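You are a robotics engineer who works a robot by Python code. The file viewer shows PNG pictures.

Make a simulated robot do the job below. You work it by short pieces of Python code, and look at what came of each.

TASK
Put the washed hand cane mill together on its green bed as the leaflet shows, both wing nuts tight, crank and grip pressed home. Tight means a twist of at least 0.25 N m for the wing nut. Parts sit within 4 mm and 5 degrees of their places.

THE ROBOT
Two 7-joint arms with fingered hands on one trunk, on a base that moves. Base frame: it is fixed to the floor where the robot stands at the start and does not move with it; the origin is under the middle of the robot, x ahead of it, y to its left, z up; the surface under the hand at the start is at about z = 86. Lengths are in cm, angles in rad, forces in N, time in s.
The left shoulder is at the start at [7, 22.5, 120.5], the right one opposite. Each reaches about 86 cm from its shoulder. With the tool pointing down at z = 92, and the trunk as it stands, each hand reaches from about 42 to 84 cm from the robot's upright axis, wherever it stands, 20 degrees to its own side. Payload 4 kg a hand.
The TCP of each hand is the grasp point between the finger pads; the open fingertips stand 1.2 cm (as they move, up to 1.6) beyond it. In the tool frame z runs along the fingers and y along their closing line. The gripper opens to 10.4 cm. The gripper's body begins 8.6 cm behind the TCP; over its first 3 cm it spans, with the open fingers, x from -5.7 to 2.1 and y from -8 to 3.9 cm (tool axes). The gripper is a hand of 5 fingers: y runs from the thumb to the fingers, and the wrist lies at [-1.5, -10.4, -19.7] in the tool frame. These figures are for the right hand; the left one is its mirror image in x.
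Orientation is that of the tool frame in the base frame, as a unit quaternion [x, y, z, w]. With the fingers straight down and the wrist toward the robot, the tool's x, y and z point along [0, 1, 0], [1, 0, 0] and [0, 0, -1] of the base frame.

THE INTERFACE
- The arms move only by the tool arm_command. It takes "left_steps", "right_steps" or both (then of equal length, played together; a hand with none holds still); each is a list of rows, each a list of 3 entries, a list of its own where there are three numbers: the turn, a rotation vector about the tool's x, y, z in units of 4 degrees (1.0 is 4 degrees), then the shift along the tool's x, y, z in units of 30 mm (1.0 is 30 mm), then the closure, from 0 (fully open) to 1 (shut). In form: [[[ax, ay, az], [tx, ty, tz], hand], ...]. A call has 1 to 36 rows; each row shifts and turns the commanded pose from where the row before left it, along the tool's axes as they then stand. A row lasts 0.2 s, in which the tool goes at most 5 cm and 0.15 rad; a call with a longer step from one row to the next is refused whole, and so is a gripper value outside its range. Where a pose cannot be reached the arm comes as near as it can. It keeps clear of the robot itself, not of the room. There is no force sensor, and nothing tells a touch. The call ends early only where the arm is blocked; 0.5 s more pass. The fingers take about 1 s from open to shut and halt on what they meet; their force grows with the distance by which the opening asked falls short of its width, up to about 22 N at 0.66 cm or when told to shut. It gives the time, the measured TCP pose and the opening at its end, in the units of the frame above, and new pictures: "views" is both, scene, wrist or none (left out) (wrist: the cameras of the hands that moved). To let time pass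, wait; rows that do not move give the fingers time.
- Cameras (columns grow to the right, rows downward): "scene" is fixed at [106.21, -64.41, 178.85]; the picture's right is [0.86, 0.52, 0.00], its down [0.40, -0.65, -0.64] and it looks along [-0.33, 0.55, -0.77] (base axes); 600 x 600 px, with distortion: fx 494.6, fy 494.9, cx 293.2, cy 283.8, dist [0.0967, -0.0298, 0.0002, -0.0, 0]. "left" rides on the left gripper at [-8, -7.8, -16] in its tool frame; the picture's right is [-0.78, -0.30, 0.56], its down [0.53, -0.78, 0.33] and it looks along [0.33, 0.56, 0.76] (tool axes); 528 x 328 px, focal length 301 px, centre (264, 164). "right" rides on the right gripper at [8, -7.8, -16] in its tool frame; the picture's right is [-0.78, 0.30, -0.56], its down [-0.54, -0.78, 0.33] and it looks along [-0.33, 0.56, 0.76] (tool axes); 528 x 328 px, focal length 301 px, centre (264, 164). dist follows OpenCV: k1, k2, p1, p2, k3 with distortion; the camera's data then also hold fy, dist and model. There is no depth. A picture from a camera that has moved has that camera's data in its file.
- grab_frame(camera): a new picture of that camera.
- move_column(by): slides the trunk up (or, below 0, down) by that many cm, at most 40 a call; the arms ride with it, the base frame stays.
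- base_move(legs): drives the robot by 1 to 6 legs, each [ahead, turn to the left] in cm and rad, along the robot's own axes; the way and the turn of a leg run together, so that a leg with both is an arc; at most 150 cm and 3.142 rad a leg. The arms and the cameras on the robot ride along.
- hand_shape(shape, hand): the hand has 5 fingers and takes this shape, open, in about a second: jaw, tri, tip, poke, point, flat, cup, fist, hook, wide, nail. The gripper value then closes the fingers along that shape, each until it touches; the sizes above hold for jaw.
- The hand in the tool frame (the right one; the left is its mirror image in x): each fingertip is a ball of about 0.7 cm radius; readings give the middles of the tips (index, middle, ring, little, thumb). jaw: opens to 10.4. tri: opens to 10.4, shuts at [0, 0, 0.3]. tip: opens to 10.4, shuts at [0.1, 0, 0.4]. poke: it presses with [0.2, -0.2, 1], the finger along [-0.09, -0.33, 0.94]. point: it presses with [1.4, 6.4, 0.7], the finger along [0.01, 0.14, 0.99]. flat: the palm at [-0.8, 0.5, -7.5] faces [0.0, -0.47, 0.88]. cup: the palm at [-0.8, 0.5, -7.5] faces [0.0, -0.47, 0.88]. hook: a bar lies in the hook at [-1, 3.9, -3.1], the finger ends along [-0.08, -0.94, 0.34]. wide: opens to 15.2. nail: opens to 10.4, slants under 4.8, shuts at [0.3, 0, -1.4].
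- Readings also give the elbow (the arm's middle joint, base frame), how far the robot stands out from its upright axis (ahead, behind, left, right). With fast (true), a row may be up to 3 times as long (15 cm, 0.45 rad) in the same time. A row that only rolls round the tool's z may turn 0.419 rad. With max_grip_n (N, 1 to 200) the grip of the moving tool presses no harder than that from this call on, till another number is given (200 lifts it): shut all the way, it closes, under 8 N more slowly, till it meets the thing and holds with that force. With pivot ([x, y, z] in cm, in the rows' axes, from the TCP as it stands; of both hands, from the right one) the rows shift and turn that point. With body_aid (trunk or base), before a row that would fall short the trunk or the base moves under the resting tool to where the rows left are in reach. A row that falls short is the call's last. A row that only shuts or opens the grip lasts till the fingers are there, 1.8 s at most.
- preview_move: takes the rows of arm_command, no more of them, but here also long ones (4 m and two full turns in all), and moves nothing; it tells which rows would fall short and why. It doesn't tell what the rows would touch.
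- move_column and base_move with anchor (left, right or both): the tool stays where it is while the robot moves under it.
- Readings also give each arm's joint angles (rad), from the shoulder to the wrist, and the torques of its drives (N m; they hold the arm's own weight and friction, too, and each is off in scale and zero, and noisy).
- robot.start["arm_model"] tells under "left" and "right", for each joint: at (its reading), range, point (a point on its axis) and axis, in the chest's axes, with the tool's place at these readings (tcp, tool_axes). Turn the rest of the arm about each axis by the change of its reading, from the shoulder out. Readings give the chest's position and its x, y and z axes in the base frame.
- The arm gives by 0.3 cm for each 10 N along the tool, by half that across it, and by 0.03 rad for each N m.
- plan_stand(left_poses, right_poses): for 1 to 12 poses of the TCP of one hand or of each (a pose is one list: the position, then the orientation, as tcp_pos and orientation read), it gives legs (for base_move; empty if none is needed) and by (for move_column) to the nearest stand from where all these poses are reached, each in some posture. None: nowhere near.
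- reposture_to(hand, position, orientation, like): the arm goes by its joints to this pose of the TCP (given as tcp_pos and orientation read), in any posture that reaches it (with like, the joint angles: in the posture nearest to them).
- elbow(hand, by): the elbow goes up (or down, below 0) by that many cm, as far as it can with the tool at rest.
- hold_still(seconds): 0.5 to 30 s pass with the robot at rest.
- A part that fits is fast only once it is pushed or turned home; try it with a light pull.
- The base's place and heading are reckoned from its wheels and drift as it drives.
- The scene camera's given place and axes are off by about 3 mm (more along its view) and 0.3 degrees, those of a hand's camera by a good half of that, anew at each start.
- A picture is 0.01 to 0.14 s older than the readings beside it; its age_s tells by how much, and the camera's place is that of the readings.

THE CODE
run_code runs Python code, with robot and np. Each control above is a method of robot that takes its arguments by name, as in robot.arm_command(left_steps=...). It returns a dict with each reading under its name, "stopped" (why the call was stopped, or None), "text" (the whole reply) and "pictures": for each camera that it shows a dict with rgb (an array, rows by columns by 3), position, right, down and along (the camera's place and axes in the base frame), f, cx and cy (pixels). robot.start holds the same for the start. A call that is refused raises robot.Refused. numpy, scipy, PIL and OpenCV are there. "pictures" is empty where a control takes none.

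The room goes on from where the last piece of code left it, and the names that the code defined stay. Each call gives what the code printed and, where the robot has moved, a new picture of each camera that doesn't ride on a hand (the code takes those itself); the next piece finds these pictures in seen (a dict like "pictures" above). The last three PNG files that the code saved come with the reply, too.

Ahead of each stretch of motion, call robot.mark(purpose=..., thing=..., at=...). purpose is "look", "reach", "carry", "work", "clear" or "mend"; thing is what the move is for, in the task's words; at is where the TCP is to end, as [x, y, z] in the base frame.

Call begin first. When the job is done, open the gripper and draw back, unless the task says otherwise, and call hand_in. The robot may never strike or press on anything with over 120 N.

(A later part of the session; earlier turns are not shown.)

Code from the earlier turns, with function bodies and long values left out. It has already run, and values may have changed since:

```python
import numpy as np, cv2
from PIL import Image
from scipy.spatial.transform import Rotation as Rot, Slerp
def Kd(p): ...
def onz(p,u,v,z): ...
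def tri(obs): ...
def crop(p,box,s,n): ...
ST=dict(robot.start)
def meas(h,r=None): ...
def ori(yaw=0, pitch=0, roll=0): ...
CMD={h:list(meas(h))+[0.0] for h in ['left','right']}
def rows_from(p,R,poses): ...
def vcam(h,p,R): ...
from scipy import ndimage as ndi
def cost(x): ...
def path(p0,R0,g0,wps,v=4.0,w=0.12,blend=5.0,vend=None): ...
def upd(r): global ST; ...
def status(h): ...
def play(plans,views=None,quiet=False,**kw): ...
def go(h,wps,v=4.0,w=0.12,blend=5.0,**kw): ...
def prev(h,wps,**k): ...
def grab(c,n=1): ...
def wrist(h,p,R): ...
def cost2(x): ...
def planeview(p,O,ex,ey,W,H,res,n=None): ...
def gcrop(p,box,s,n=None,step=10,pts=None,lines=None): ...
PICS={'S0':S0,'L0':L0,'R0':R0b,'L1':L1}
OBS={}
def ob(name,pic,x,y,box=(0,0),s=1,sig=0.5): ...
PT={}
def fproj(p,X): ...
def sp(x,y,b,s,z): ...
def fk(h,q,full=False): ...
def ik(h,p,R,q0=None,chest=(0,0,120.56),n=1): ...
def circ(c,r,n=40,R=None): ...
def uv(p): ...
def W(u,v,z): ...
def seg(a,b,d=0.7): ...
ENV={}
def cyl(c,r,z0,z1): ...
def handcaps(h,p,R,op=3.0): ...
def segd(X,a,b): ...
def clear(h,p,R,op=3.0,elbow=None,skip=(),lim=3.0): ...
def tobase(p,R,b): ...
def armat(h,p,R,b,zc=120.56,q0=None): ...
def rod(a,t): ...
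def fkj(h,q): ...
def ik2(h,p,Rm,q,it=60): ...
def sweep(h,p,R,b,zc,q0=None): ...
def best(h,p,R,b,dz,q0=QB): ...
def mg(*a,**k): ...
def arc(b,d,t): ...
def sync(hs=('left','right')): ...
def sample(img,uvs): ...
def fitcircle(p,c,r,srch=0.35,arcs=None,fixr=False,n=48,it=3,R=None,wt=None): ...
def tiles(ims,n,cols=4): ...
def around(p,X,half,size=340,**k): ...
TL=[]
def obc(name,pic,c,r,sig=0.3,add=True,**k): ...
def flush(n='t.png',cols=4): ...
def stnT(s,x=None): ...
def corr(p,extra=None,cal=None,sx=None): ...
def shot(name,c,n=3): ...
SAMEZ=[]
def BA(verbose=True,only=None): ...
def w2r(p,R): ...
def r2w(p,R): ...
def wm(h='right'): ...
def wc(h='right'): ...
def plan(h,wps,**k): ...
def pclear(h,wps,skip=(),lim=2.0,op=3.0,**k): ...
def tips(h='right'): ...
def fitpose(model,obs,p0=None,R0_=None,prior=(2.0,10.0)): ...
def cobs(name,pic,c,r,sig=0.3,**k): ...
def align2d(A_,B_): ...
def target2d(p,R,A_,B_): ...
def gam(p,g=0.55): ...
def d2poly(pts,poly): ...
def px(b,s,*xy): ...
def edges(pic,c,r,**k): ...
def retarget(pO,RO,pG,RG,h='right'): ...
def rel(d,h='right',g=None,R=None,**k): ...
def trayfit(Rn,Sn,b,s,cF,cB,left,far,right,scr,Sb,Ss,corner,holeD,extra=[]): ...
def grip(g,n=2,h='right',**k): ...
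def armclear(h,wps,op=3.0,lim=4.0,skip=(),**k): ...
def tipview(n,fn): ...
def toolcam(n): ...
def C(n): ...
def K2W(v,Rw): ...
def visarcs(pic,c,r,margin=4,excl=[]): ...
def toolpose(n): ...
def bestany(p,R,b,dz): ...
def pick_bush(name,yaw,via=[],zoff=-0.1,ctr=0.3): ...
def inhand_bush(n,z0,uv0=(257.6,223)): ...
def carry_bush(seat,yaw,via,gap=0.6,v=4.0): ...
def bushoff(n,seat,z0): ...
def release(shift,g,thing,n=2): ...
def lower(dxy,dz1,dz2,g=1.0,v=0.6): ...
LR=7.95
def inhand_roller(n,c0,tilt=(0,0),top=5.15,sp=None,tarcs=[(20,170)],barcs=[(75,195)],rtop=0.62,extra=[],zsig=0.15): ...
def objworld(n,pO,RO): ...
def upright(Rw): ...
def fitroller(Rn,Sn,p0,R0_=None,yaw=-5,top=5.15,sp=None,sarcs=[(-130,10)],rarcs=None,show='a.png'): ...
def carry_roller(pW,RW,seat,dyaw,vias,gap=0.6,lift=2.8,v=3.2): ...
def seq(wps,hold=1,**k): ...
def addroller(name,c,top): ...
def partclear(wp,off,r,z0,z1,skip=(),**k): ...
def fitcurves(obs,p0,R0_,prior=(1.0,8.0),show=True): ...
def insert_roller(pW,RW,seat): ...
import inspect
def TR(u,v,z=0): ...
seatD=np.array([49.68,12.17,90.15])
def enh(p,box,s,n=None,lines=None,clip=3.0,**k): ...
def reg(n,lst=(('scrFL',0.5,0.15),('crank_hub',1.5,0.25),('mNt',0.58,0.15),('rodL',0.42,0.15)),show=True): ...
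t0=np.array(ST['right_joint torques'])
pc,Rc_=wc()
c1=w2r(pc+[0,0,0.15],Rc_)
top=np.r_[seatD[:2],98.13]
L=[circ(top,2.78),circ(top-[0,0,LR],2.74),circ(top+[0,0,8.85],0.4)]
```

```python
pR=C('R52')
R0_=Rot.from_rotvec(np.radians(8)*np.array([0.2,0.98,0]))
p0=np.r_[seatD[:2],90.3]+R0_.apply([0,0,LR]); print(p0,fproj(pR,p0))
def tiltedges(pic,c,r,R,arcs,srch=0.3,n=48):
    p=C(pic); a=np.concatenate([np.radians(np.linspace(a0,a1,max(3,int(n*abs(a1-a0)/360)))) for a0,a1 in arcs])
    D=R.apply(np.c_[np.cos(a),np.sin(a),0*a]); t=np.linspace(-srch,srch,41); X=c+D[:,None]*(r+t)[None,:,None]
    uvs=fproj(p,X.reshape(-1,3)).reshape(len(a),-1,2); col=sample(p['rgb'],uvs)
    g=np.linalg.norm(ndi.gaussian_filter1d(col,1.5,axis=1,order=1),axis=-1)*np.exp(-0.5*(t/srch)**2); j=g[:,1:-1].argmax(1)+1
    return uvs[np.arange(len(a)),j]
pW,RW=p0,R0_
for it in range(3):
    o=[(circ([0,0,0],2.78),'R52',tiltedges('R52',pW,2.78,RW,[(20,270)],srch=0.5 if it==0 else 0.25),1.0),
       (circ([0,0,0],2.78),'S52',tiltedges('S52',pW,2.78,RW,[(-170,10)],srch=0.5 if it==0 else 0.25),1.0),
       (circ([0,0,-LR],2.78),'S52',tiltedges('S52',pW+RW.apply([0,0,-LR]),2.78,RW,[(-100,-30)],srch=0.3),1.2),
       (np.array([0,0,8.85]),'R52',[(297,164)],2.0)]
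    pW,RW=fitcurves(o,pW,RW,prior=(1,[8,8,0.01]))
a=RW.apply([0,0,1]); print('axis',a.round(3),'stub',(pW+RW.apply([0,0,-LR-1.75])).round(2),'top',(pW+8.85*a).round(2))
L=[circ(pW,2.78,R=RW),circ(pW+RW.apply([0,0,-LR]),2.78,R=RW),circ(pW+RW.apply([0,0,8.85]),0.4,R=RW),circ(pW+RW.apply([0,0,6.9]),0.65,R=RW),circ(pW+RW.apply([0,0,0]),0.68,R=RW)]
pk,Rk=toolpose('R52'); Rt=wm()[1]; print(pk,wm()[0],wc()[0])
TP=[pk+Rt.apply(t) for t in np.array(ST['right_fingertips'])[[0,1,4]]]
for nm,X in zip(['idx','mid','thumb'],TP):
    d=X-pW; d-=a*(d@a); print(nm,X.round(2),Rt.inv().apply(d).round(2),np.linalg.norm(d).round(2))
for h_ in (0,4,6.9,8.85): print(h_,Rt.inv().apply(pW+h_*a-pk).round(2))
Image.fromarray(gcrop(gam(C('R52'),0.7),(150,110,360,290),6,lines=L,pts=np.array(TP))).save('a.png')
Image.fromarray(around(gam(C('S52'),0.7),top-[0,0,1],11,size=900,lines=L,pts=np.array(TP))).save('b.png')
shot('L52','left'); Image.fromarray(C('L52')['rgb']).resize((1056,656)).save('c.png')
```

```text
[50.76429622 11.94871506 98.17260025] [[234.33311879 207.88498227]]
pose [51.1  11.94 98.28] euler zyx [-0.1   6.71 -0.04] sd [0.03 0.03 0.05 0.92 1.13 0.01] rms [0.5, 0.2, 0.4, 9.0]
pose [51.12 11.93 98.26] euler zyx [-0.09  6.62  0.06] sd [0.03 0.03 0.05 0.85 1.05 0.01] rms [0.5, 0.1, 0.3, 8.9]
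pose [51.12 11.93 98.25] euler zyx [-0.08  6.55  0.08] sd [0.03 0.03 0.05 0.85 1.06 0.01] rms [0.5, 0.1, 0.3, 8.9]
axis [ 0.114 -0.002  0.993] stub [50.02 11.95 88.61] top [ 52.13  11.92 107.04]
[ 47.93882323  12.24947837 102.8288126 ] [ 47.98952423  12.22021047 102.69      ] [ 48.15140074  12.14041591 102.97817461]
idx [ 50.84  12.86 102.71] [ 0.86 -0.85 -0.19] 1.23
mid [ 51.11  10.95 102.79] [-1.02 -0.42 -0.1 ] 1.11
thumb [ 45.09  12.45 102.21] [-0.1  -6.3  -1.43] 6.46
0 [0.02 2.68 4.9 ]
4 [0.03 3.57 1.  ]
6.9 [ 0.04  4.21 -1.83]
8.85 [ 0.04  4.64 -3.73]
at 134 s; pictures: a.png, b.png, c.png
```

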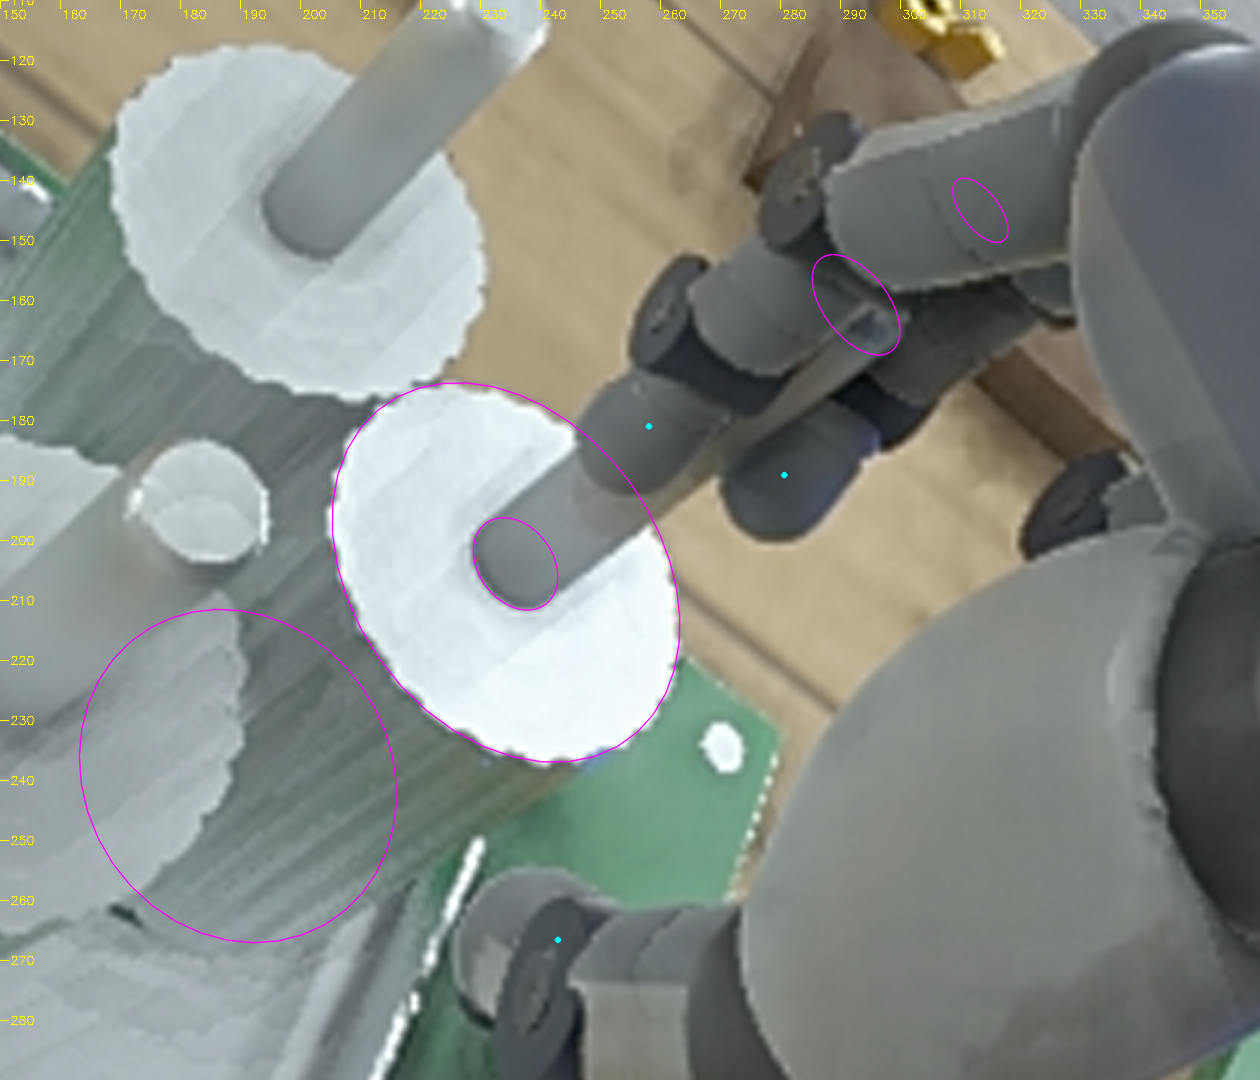

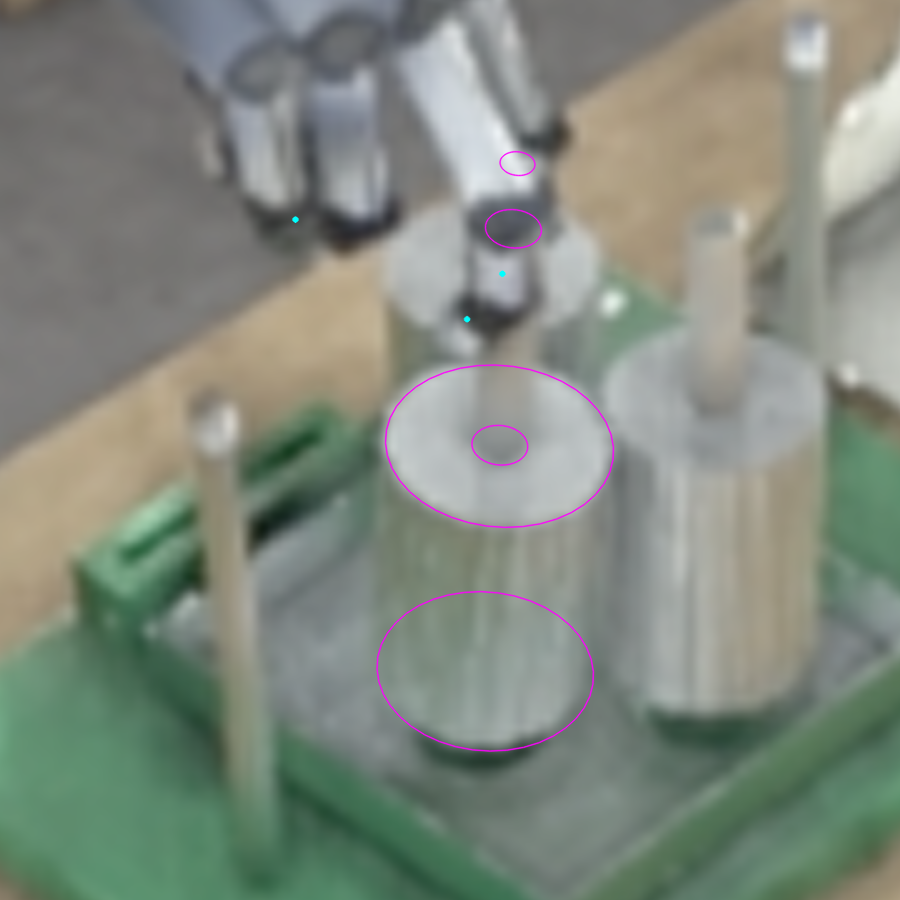

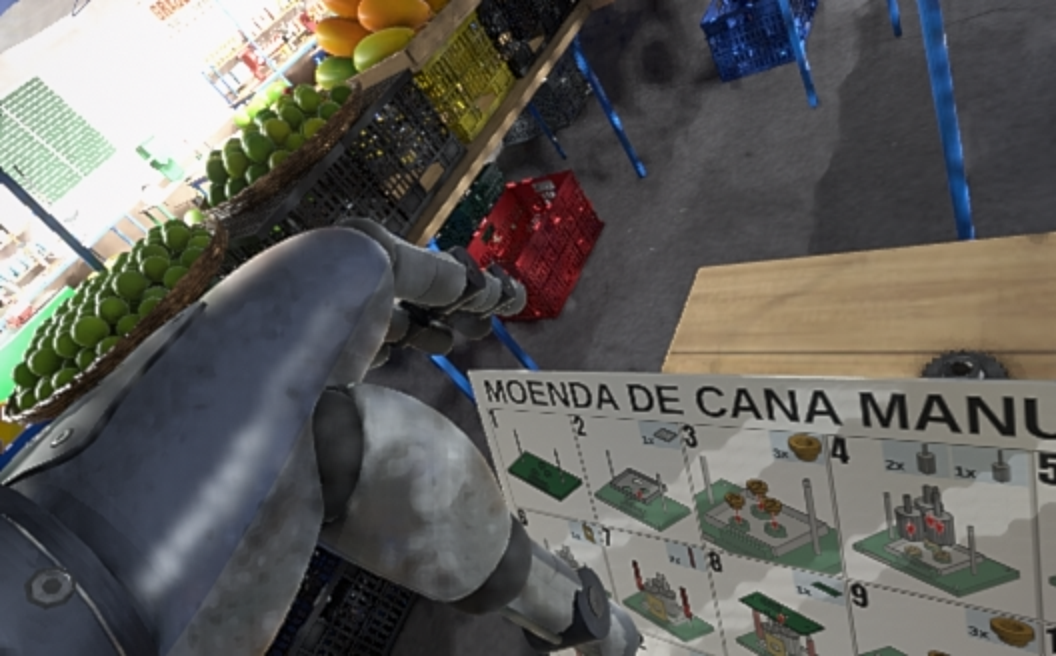

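```python
pc,Rc_=wc(); d=np.array([-0.986,0.165,0]); print(Rc_.apply([0,1,0]))
robot.mark(purpose='mend',thing='drive roller',at=[float(x) for x in pc+2.6*d])
wp=[(pc+2.6*d,Rc_,0.6)]
armclear('right',wp+[(pc+6*d,Rc_,0.6)],op=4.3)
if prev('right',wp+[(pc+6*d,Rc_,0.6)]):
    go('right',wp,v=0.6); print(ST['right_fingertips'],ST['right_joint torques'])
    shot('R53','right'); shot('S53','scene')
    L=[circ(top,2.78),circ(top-[0,0,LR],2.74),circ(top+[0,0,8.85],0.4),circ(np.r_[PT['bushF'][:2],98.13],2.78),circ(np.r_[PT['bushN'][:2],98.13],2.78)]
    Image.fromarray(gcrop(gam(C('R53'),0.7),(150,90,360,290),6,lines=L)).save('a.png')
    Image.fromarray(around(gam(C('S53'),0.7),top-[0,0,1],11,size=900,lines=L)).save('b.png')
```

```text
[ 0.9882794  -0.09944983  0.11581691]
clearance {'rodR': (3.7, 'curl', [47.0, 12.0, 103.0]), 'mF': (3.8, 'fing', [47.0, 12.0, 103.0]), 'mN': (2.7, 'fing', [43.0, 13.0, 103.0])} | joint margin -0.16 end q [ 1.34 -0.21 -1.77  2.16  0.78 -2.16  2.33] elbow [ 51.  -9. 122.]
4 right hand would fall short: row 3, 4 (row 3: the arm would meet the robot's body; short by 1.0 cm and 0.0 rad; the last pose is in reach with the trunk moved by -25.0 cm; with body_aid the robot looks for a place from which the rows are in reach)
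right fingertips at the last pose, as now bent (base frame): [[45.3, 13.8, 102.7], [45.6, 11.8, 102.8], [40.9, 10.9, 108.2], [40.6, 9.8, 108.9], [39.6, 13.4, 102.2]]
at 134 s; pictures: scene
```

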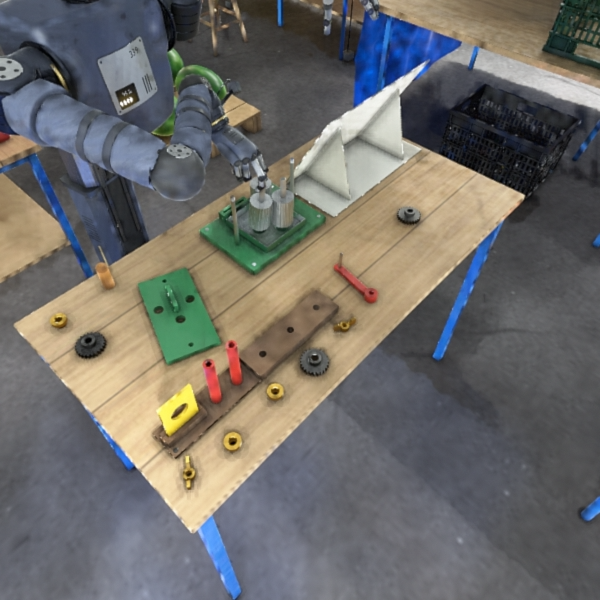

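```python
if prev('right',wp):
    go('right',wp,v=0.6); print(ST['right_fingertips'],ST['right_joint torques'])
    shot('R53','right'); shot('S53','scene')
    L=[circ(top,2.78),circ(top-[0,0,LR],2.74),circ(top+[0,0,8.85],0.4),circ(np.r_[PT['bushF'][:2],98.13],2.78),circ(np.r_[PT['bushN'][:2],98.13],2.78)]
    Image.fromarray(gcrop(gam(C('R53'),0.7),(150,90,360,290),6,lines=L)).save('a.png')
    Image.fromarray(around(gam(C('S53'),0.7),top-[0,0,1],11,size=900,lines=L)).save('b.png')
```

```text
3 every row is in reach
t=135.6 right tcp [ 45.81  12.51 102.73] err [ 0.02 -0.11 -0.25] rot err [ 0.  -0.   0.1] w 4.20
[[0.89, 2.8, 0.42], [-0.89, 2.95, 0.37], [-2.47, -0.72, -5.47], [-3.56, -0.8, -6.23], [-0.07, -2.9, 0.3]] [12.67, -0.81, 7.13, 0.63, -0.78, -1.24, -0.13]
at 136 s; pictures: scene, a.png, b.png
```

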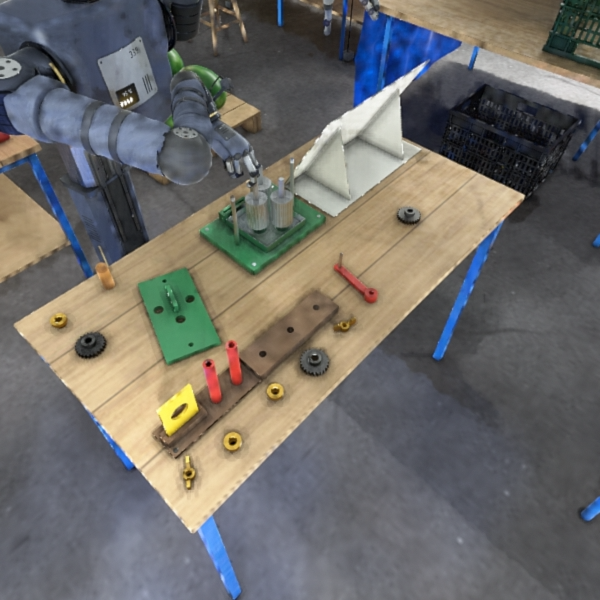

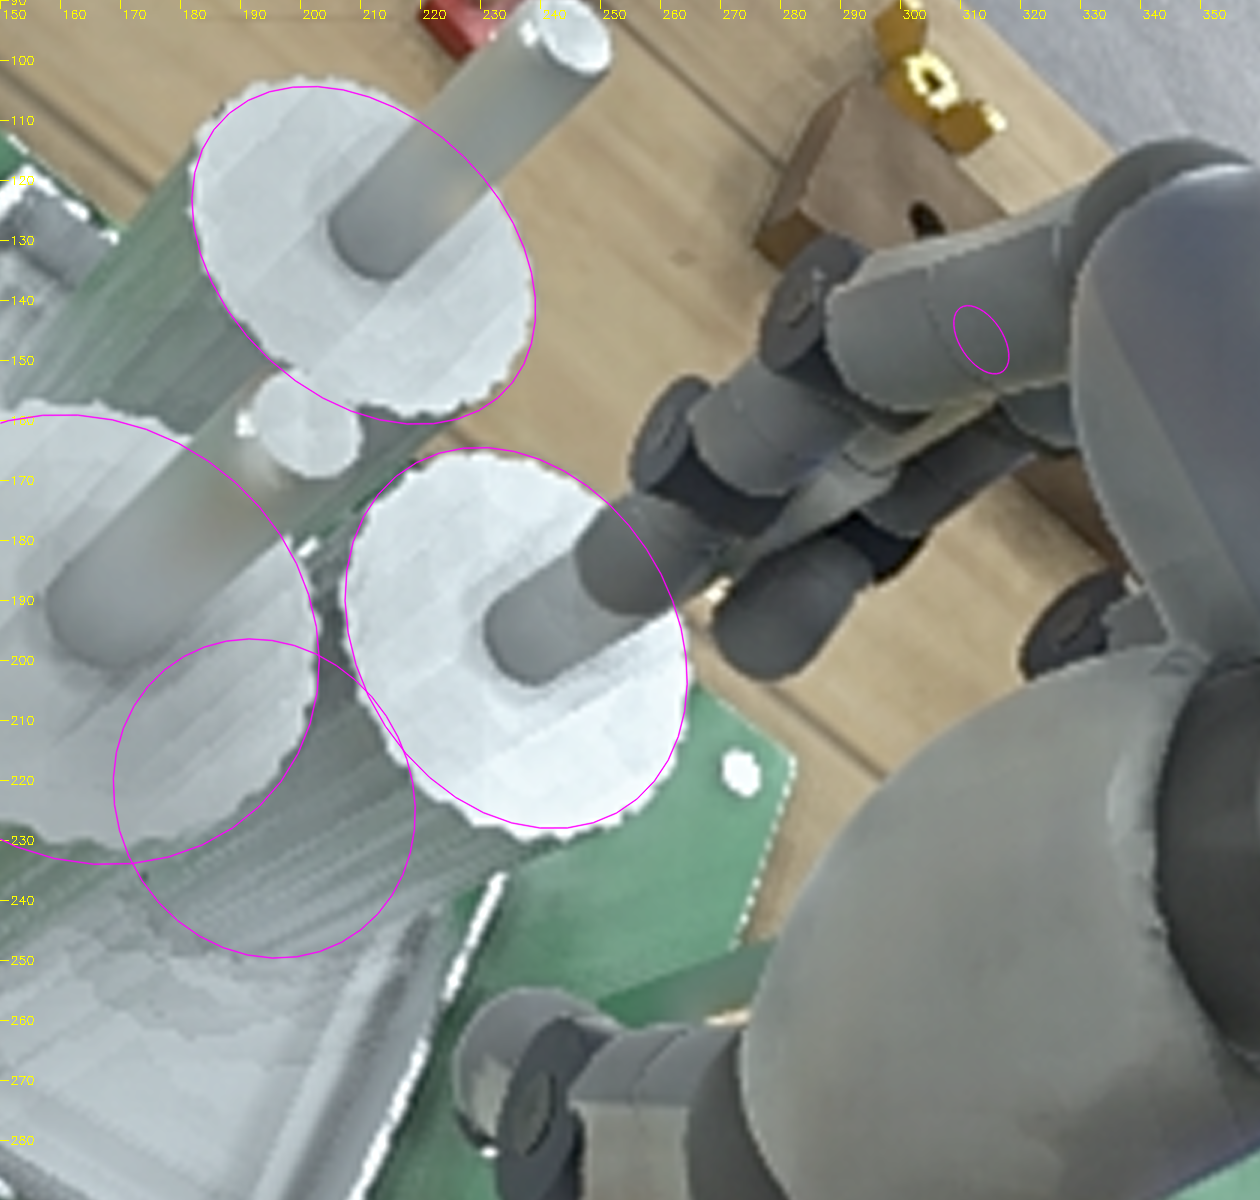

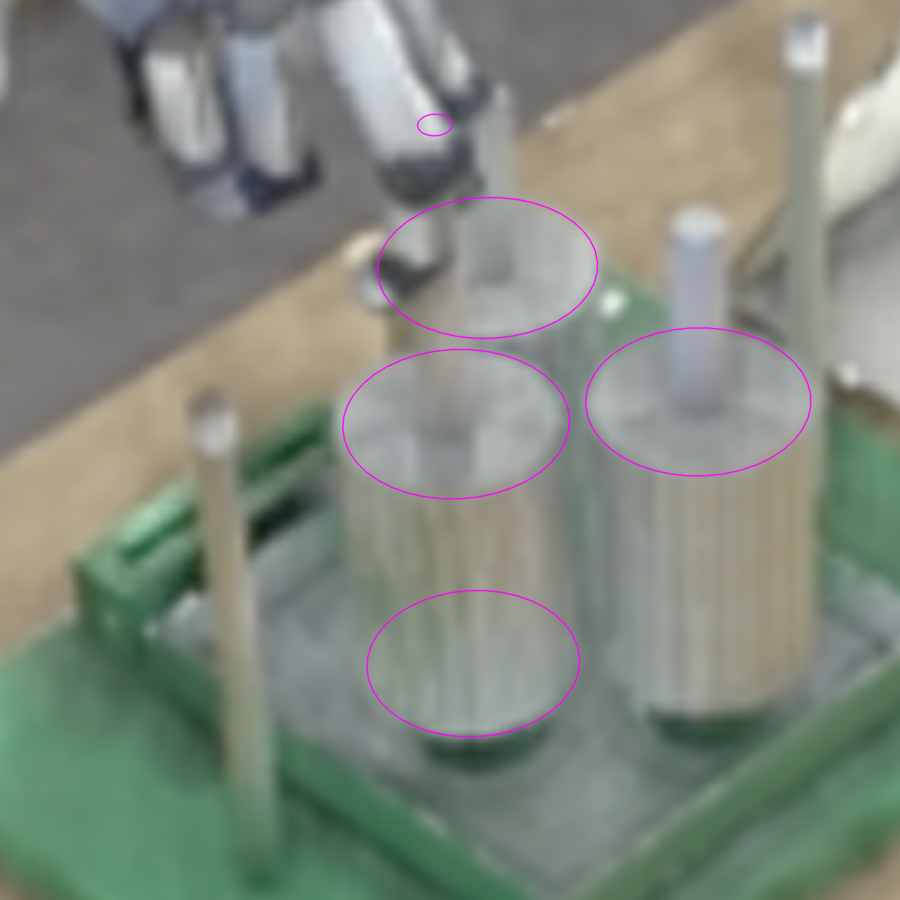

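```python
pc,Rc_=wc()
robot.mark(purpose='clear',thing='drive roller',at=[float(x) for x in pc+[-0.5,0,7]])
wp=[(pc+0.25*d+[0,0,1.2],Rc_,0.6)]
if prev('right',wp):
    go('right',wp,v=0.6); print(ST['right_fingertips'],ST['right_joint torques'])
    shot('R54','right'); shot('S54','scene')
    Image.fromarray(gcrop(gam(C('R54'),0.7),(150,90,360,290),6,lines=L)).save('a.png')
    Image.fromarray(around(gam(C('S54'),0.7),top-[0,0,1],11,size=900,lines=L)).save('b.png')
```

```text
2 every row is in reach
t=136.7 right tcp [ 45.5   12.62 103.76] err [-0.04 -0.04 -0.42] rot err [-0.   0.   0.1] w 4.17
[[0.88, 2.67, 0.46], [-1.05, 2.94, 0.38], [-2.47, -0.72, -5.47], [-3.56, -0.8, -6.23], [-0.07, -2.9, 0.3]] [13.39, -0.84, 7.57, 0.88, -0.89, -1.31, -0.03]
at 137 s; pictures: scene, a.png, b.png
```

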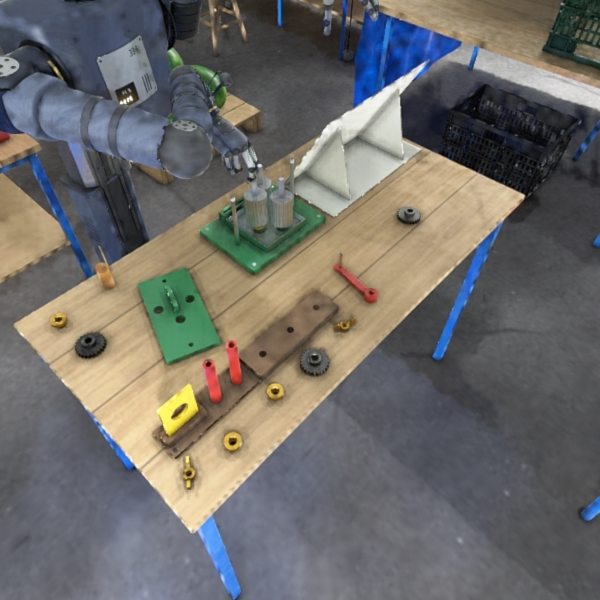

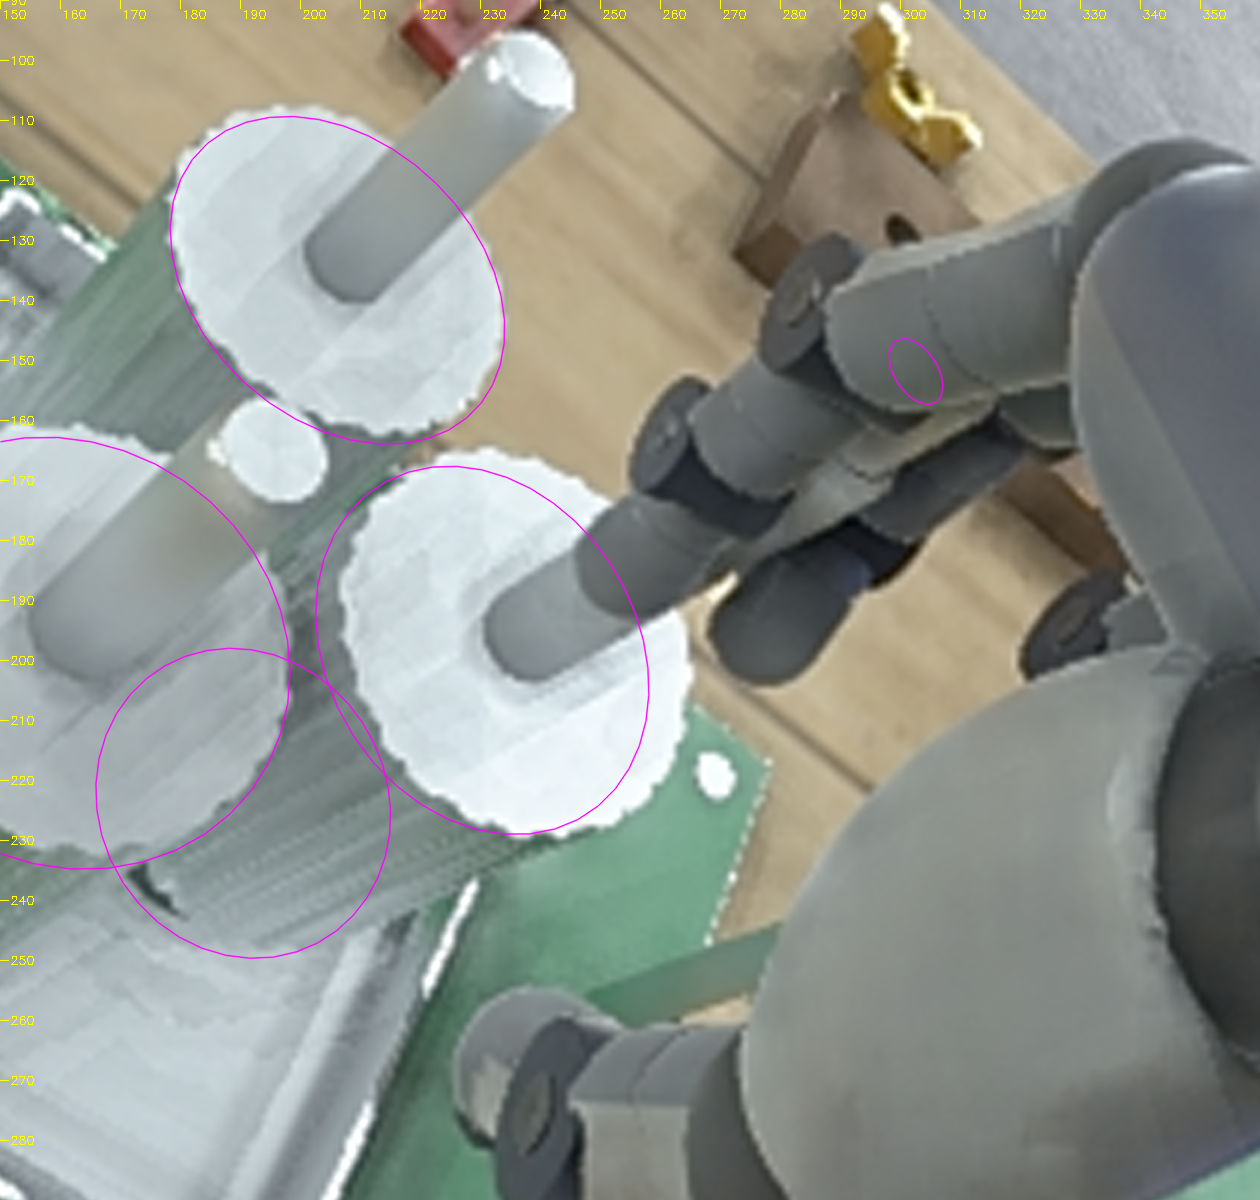

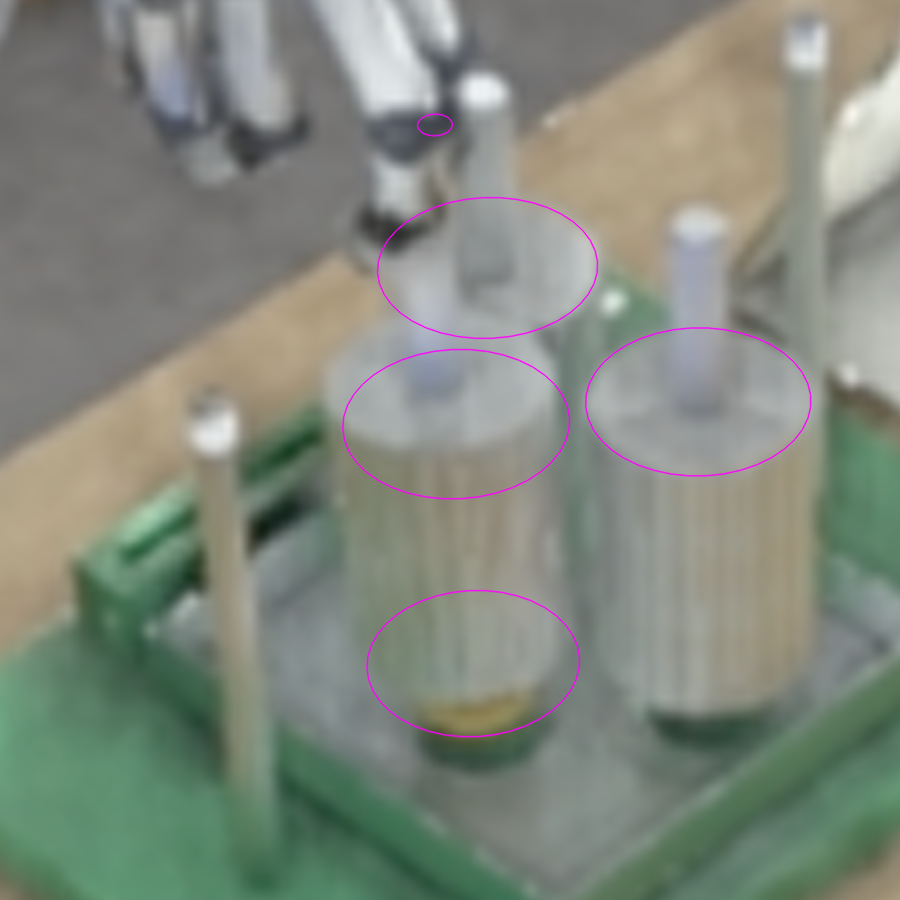

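```python
pc,Rc_=wc(); print(pc,Rc_.as_matrix().round(3))
for yaw in (-6,5,15,25):
    for pit in (6,3,0):
        R=ori(yaw,pit); 
        X=np.r_[seatD[:2],102.9]-R.apply([0,7.8,0.4])
        print(yaw,pit,X.round(1),R.apply([0,1,0]).round(2),end=' ')
        t=robot.preview_move(right_steps=rows_from(CMD['right'][0],CMD['right'][1],plan('right',[(X,R,0.0),(X+[0,0,6],R,0.0)])))['text']; print(t[:150].split('\n')[0])
```

```text
[ 45.34130074  12.61066591 104.17817461] [[ 0.102  0.988  0.114]
 [ 0.995 -0.099 -0.026]
 [-0.015  0.116 -0.993]]
-6 6 [ 41.9  13.  102.5] [ 0.99 -0.1   0.1 ] right hand would fall short: row 2, 3 (row 2: the arm would meet the robot's body; short by 1.2 cm and 0.0 rad; the last pose is in reach with the tru
-6 3 [ 41.9  13.  102.9] [ 0.99 -0.1   0.05] right hand would fall short: row 2, 3, 4, 5, 6 (row 2: the arm would meet the robot's body; short by 0.5 cm and 0.0 rad; the last pose is in reach wit
-6 0 [ 41.9  13.  103.3] [ 0.99 -0.1   0.  ] every row is in reach
5 6 [ 41.9  11.5 102.5] [0.99 0.09 0.1 ] right hand would fall short: row 2, 3, 4 (row 2: the arm would meet the robot's body; short by 0.5 cm and 0.017 rad; the last pose is in reach with th
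5 3 [ 41.9  11.5 102.9] [0.99 0.09 0.05] right hand would fall short: row 3, 4, 5, 6 (row 3: the arm would meet the robot's body; short by 1.1 cm and 0.052 rad; the last pose is in reach with
5 0 [ 41.9  11.5 103.3] [1.   0.09 0.  ] every row is in reach
15 6 [ 42.1  10.2 102.5] [0.96 0.26 0.1 ] right hand would fall short: row 4, 5, 6 (row 4: the arm would meet the robot's body; short by 1.2 cm and 0.105 rad; the last pose is in reach with th
15 3 [ 42.1  10.1 102.9] [0.96 0.26 0.05] every row is in reach
15 0 [ 42.1  10.2 103.3] [0.97 0.26 0.  ] every row is in reach
25 6 [ 42.6   8.9 102.5] [0.9  0.42 0.1 ] every row is in reach
25 3 [ 42.6   8.9 102.9] [0.91 0.42 0.05] every row is in reach
25 0 [ 42.6   8.9 103.3] [0.91 0.42 0.  ] every row is in reach
at 137 s; pictures: scene
```

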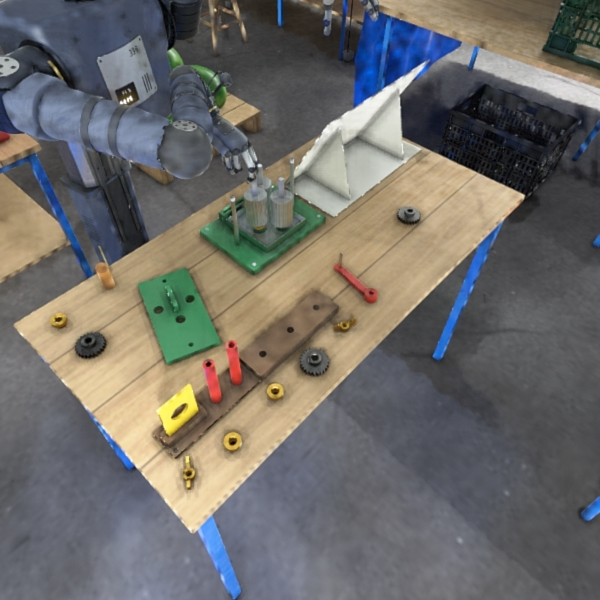

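```python
pc,Rc_=wc(); p53=pc-0.25*d-[0,0,1.2]
off0=Rc_.inv().apply(np.r_[seatD[:2],103.0]-p53); print(off0)
robot.mark(purpose='mend',thing='drive roller',at=[42.4,9.2,102.4])
S=np.r_[seatD[:2],103.0]
from scipy.spatial.transform import Slerp
sl=Slerp([0,1],Rot.concatenate([Rc_,ori(22,6.5)]))
ps=plan('right',[(p53,Rc_,0.6)],v=0.6)
N=11
for i in range(1,N+1):
    t=i/N; g=0.6*(1-t); R=sl(t); y=off0[1]-0.1*min(1,t*3)+3.05*t
    c=w2r(S-R.apply([off0[0]*(1-t),y,off0[2]]),R); ps.append((c[0],c[1],g))
c=w2r(S-R.apply([0,y+0.6,off0[2]]),R); ps+=[(c[0],c[1],0.0)]
t=robot.preview_move(right_steps=rows_from(CMD['right'][0],CMD['right'][1],ps))['text']; print(t)
for p_,R_,g_ in ps[::3]+ps[-1:]:
    pw,Rw=r2w(p_,R_); print(pw.round(1),clear('right',pw,Rw,op=10.3*(1-g_),lim=3))
if 'every row' in t:
    play({'right':ps}); print(ST['right_fingertips'],ST['right_joint torques'],ST['right_joint angles'])
    shot('R55','right'); shot('S55','scene')
    Image.fromarray(gcrop(gam(C('R55'),0.7),(120,40,360,260),5,lines=L)).save('a.png')
    Image.fromarray(around(gam(C('S55'),0.7),top-[0,0,-1],11,size=900,lines=L)).save('b.png')
```

```text
[0.01905472 4.08648583 0.45428481]
every row is in reach
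right fingertips at the last pose, as now bent (base frame): [[45.0, 11.2, 102.4], [45.9, 9.5, 102.4], [42.5, 6.5, 107.8], [42.8, 5.4, 108.5], [40.2, 8.3, 101.8]]
[ 45.4  12.6 103.8] []
[ 45.3  12.4 103. ] []
[ 44.6  11.8 102.9] []
[ 43.9  10.9 102.8] []
[ 43.3   9.9 102.7] []
[ 42.6   9.3 102.6] []
t=140.2 right tcp [ 42.81   9.37 102.58] err [ 0.01  0.01 -0.01] rot err [-0.2 -0.3  0.1] w 10.17
[[0.89, 5.83, 0.22], [-0.95, 6.32, 0.28], [-2.47, -0.72, -5.47], [-3.56, -0.8, -6.23], [0.01, -5.92, 0.17]] [10.82, -0.44, 5.8, 0.96, -0.68, -0.4, 0.06] [1.431, 0.086, -1.897, 2.442, 0.529, -1.794, 1.967]
at 140 s; pictures: scene, a.png, b.png
```

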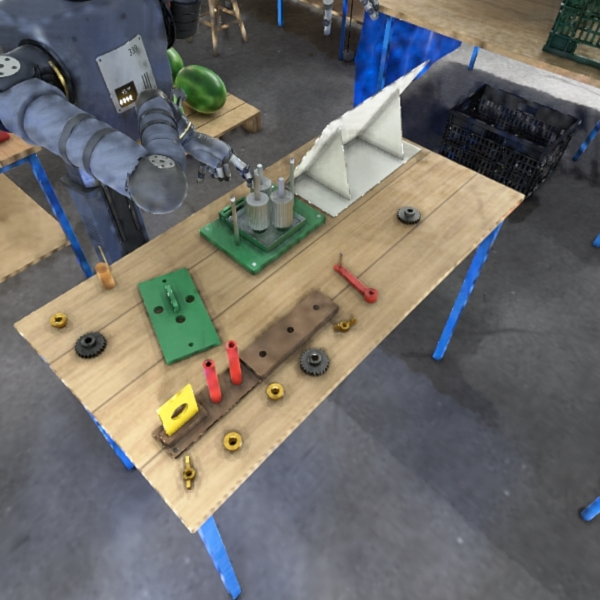

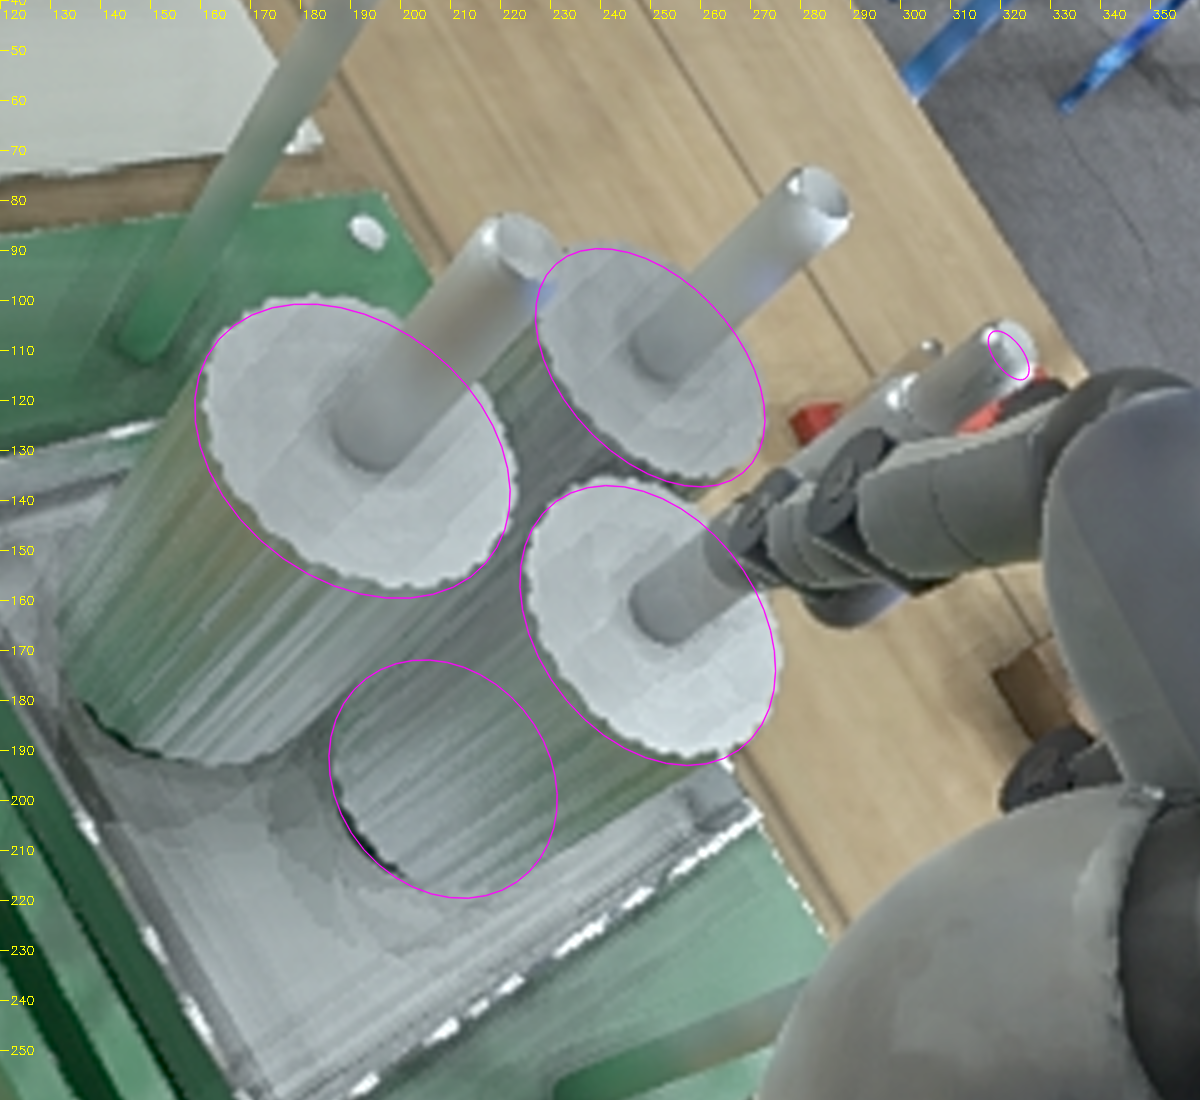

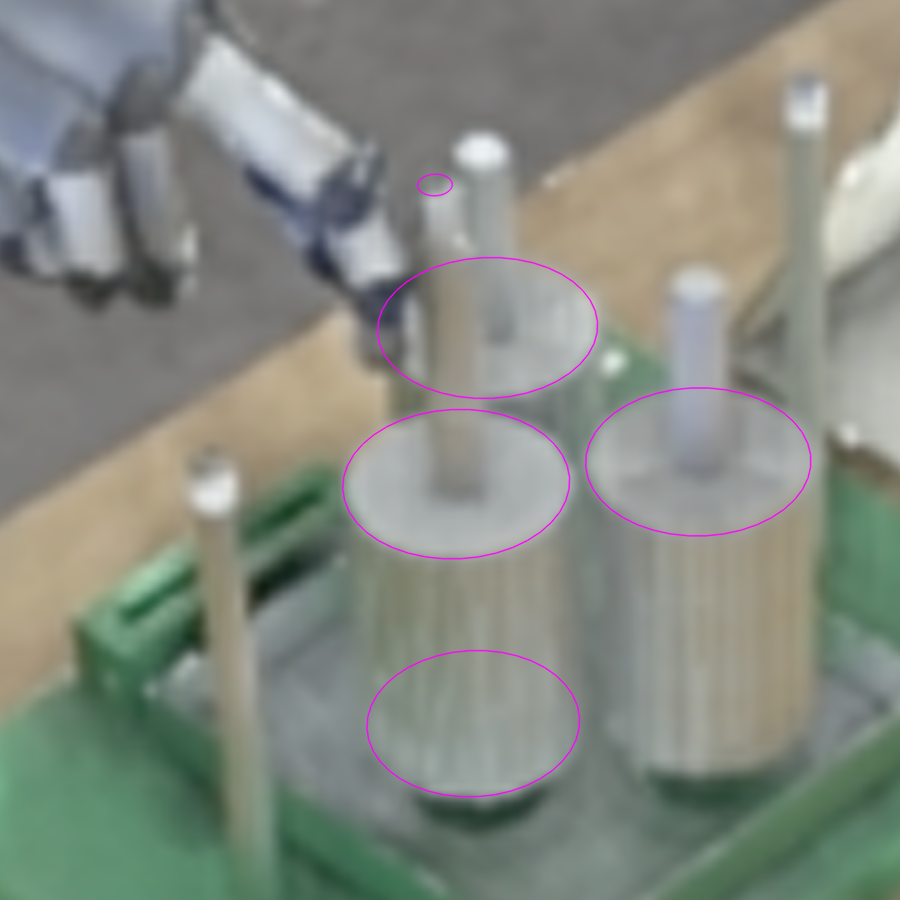

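```python
PT['mFt']=np.array([54.34,16.0,103.45]); PT['mDt']=np.array([49.68,12.17,107.0])
for n in ['R45','R48','R49','R50','R51','R52','R53','R54','R55']:
    if n in ('R50','R51','R53','R54','R55'):
        for nm,r_ in (('scrFL',0.5),('mNt',0.58)): obc(nm,n,PT[nm],r_,srch=0.17)
        if n!='R55': obc('crank_hub',n,PT['crank_hub'],1.5,srch=0.25)
        if n in('R53','R54'): obc('scrFR',n,PT['scrFR'],0.5,srch=0.17)
    if n in ('R45','R53','R54','R55'): obc('mFt',n,PT['mFt'],0.58,srch=0.17)
obc('mDt','R55',PT['mDt']+[0.05,0.05,0],0.42,srch=0.15)
flush(cols=7)
p=C('R37'); g=PT['gear2']
Image.fromarray(around(gam(p,0.6),g-[0,0,1],4.5,size=900,lines=[circ(g,1.4),circ(g-[0,0,1.1],1.4),circ(g-[0,0,1.1],3.25),circ(g,0.7)])).save('a.png')
```

```text
mFt R45 [ 54.28  15.96 103.45] r 0.58 rms 0.007
scrFL R50 [60.74 24.7  87.99] r 0.51 rms 0.008
mNt R50 [ 47.22  17.64 103.5 ] r 0.58 rms 0.004
crank_hub R50 [84.33  8.11 87.84] r 1.53 rms 0.013
scrFL R51 [60.78 24.54 87.99] r 0.50 rms 0.006
mNt R51 [ 47.27  17.55 103.5 ] r 0.58 rms 0.008
crank_hub R51 [84.31  7.92 87.84] r 1.52 rms 0.015
scrFL R53 [60.65 24.59 87.99] r 0.49 rms 0.013
mNt R53 [ 47.16  17.65 103.5 ] r 0.57 rms 0.005
crank_hub R53 [84.1   8.05 87.84] r 1.50 rms 0.013
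scrFR R53 [55.55  1.16 87.97] r 0.52 rms 0.006
mFt R53 [ 54.41  16.09 103.45] r 0.58 rms 0.009
scrFL R54 [60.68 24.57 87.99] r 0.47 rms 0.019
mNt R54 [ 47.2   17.62 103.5 ] r 0.58 rms 0.007
crank_hub R54 [84.14  8.06 87.84] r 1.48 rms 0.013
scrFR R54 [55.63  1.12 87.97] r 0.53 rms 0.011
mFt R54 [ 54.46  16.06 103.45] r 0.58 rms 0.012
scrFL R55 [60.72 24.7  87.99] r 0.50 rms 0.008
mNt R55 [ 47.21  17.64 103.5 ] r 0.57 rms 0.010
mFt R55 [ 54.5   16.14 103.45] r 0.57 rms 0.013
mDt R55 [ 49.81  12.18 107.  ] r 0.48 rms 0.026
at 140 s; pictures: a.png
```

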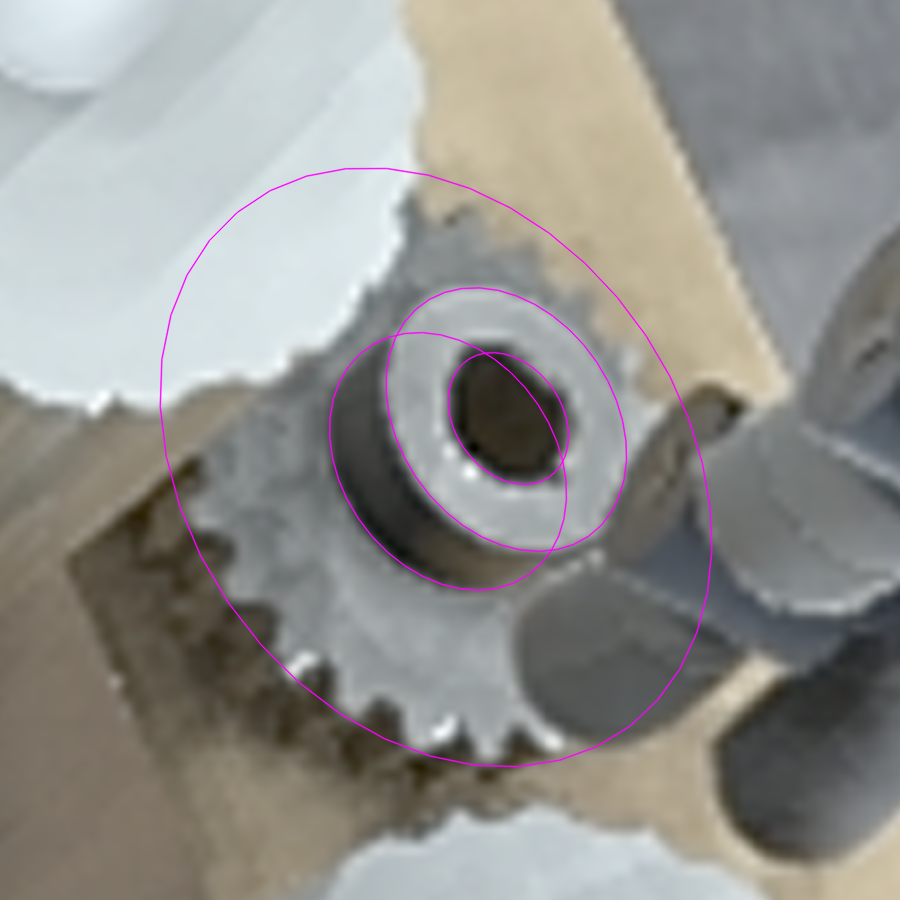

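```python
SAMEZ.append(['mNt','mFt'])
obc('mDt','S55',PT['mDt'],0.42,srch=0.15,add=False)
mD=OBS.pop('mDt'); BA(only=['mNt','mFt','gear','rodL','bushD'])
u_,v_=mD['R55'][:2]; PT['mDt']=onz(C('R55'),u_,v_,107.0); print('mDt',PT['mDt'])
g1=np.array([37.8,-35.5,88.27])
for s_ in ['S55','S43','S0']:
    p=C(s_); TL.append(around(gam(p,0.55),g1-[0,0,0.8],4.5,size=450,lines=[circ(g1,1.4),circ(g1-[0,0,1.1],3.1),circ(g1,0.72)]))
p=C('S55'); g=PT['gear2']; TL.append(around(gam(p,0.55),g-[0,0,0.8],4.5,size=450,lines=[circ(g,1.4),circ(g-[0,0,1.1],3.1),circ(g,0.72)]))
g=PT['gear3']; TL.append(around(gam(p,0.55),g-[0,0,0.8],4.5,size=450,lines=[circ(g,1.4),circ(g-[0,0,1.1],3.1),circ(g,0.72)]))
TL[:]=TL[-5:]; flush(cols=3)
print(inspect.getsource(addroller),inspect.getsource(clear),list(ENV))
```

```text
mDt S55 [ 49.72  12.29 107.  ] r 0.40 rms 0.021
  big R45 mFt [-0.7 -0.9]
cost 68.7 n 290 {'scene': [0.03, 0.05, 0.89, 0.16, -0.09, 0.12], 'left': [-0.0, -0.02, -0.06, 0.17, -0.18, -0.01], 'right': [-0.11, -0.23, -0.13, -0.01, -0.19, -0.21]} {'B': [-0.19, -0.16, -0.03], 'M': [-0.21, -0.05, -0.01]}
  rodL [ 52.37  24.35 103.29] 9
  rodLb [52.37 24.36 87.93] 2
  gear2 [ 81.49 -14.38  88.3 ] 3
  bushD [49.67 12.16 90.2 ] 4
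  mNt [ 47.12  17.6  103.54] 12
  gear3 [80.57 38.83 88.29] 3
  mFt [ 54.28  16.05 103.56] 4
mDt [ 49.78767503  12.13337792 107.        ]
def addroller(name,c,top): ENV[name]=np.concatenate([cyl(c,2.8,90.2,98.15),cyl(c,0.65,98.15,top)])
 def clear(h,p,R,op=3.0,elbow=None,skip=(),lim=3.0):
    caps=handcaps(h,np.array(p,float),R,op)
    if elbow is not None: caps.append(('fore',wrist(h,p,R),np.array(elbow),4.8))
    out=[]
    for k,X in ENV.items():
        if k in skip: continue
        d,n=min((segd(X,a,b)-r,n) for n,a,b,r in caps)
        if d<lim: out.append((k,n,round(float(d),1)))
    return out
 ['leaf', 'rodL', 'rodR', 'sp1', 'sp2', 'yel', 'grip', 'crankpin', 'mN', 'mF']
at 140 s; pictures: t.png
```

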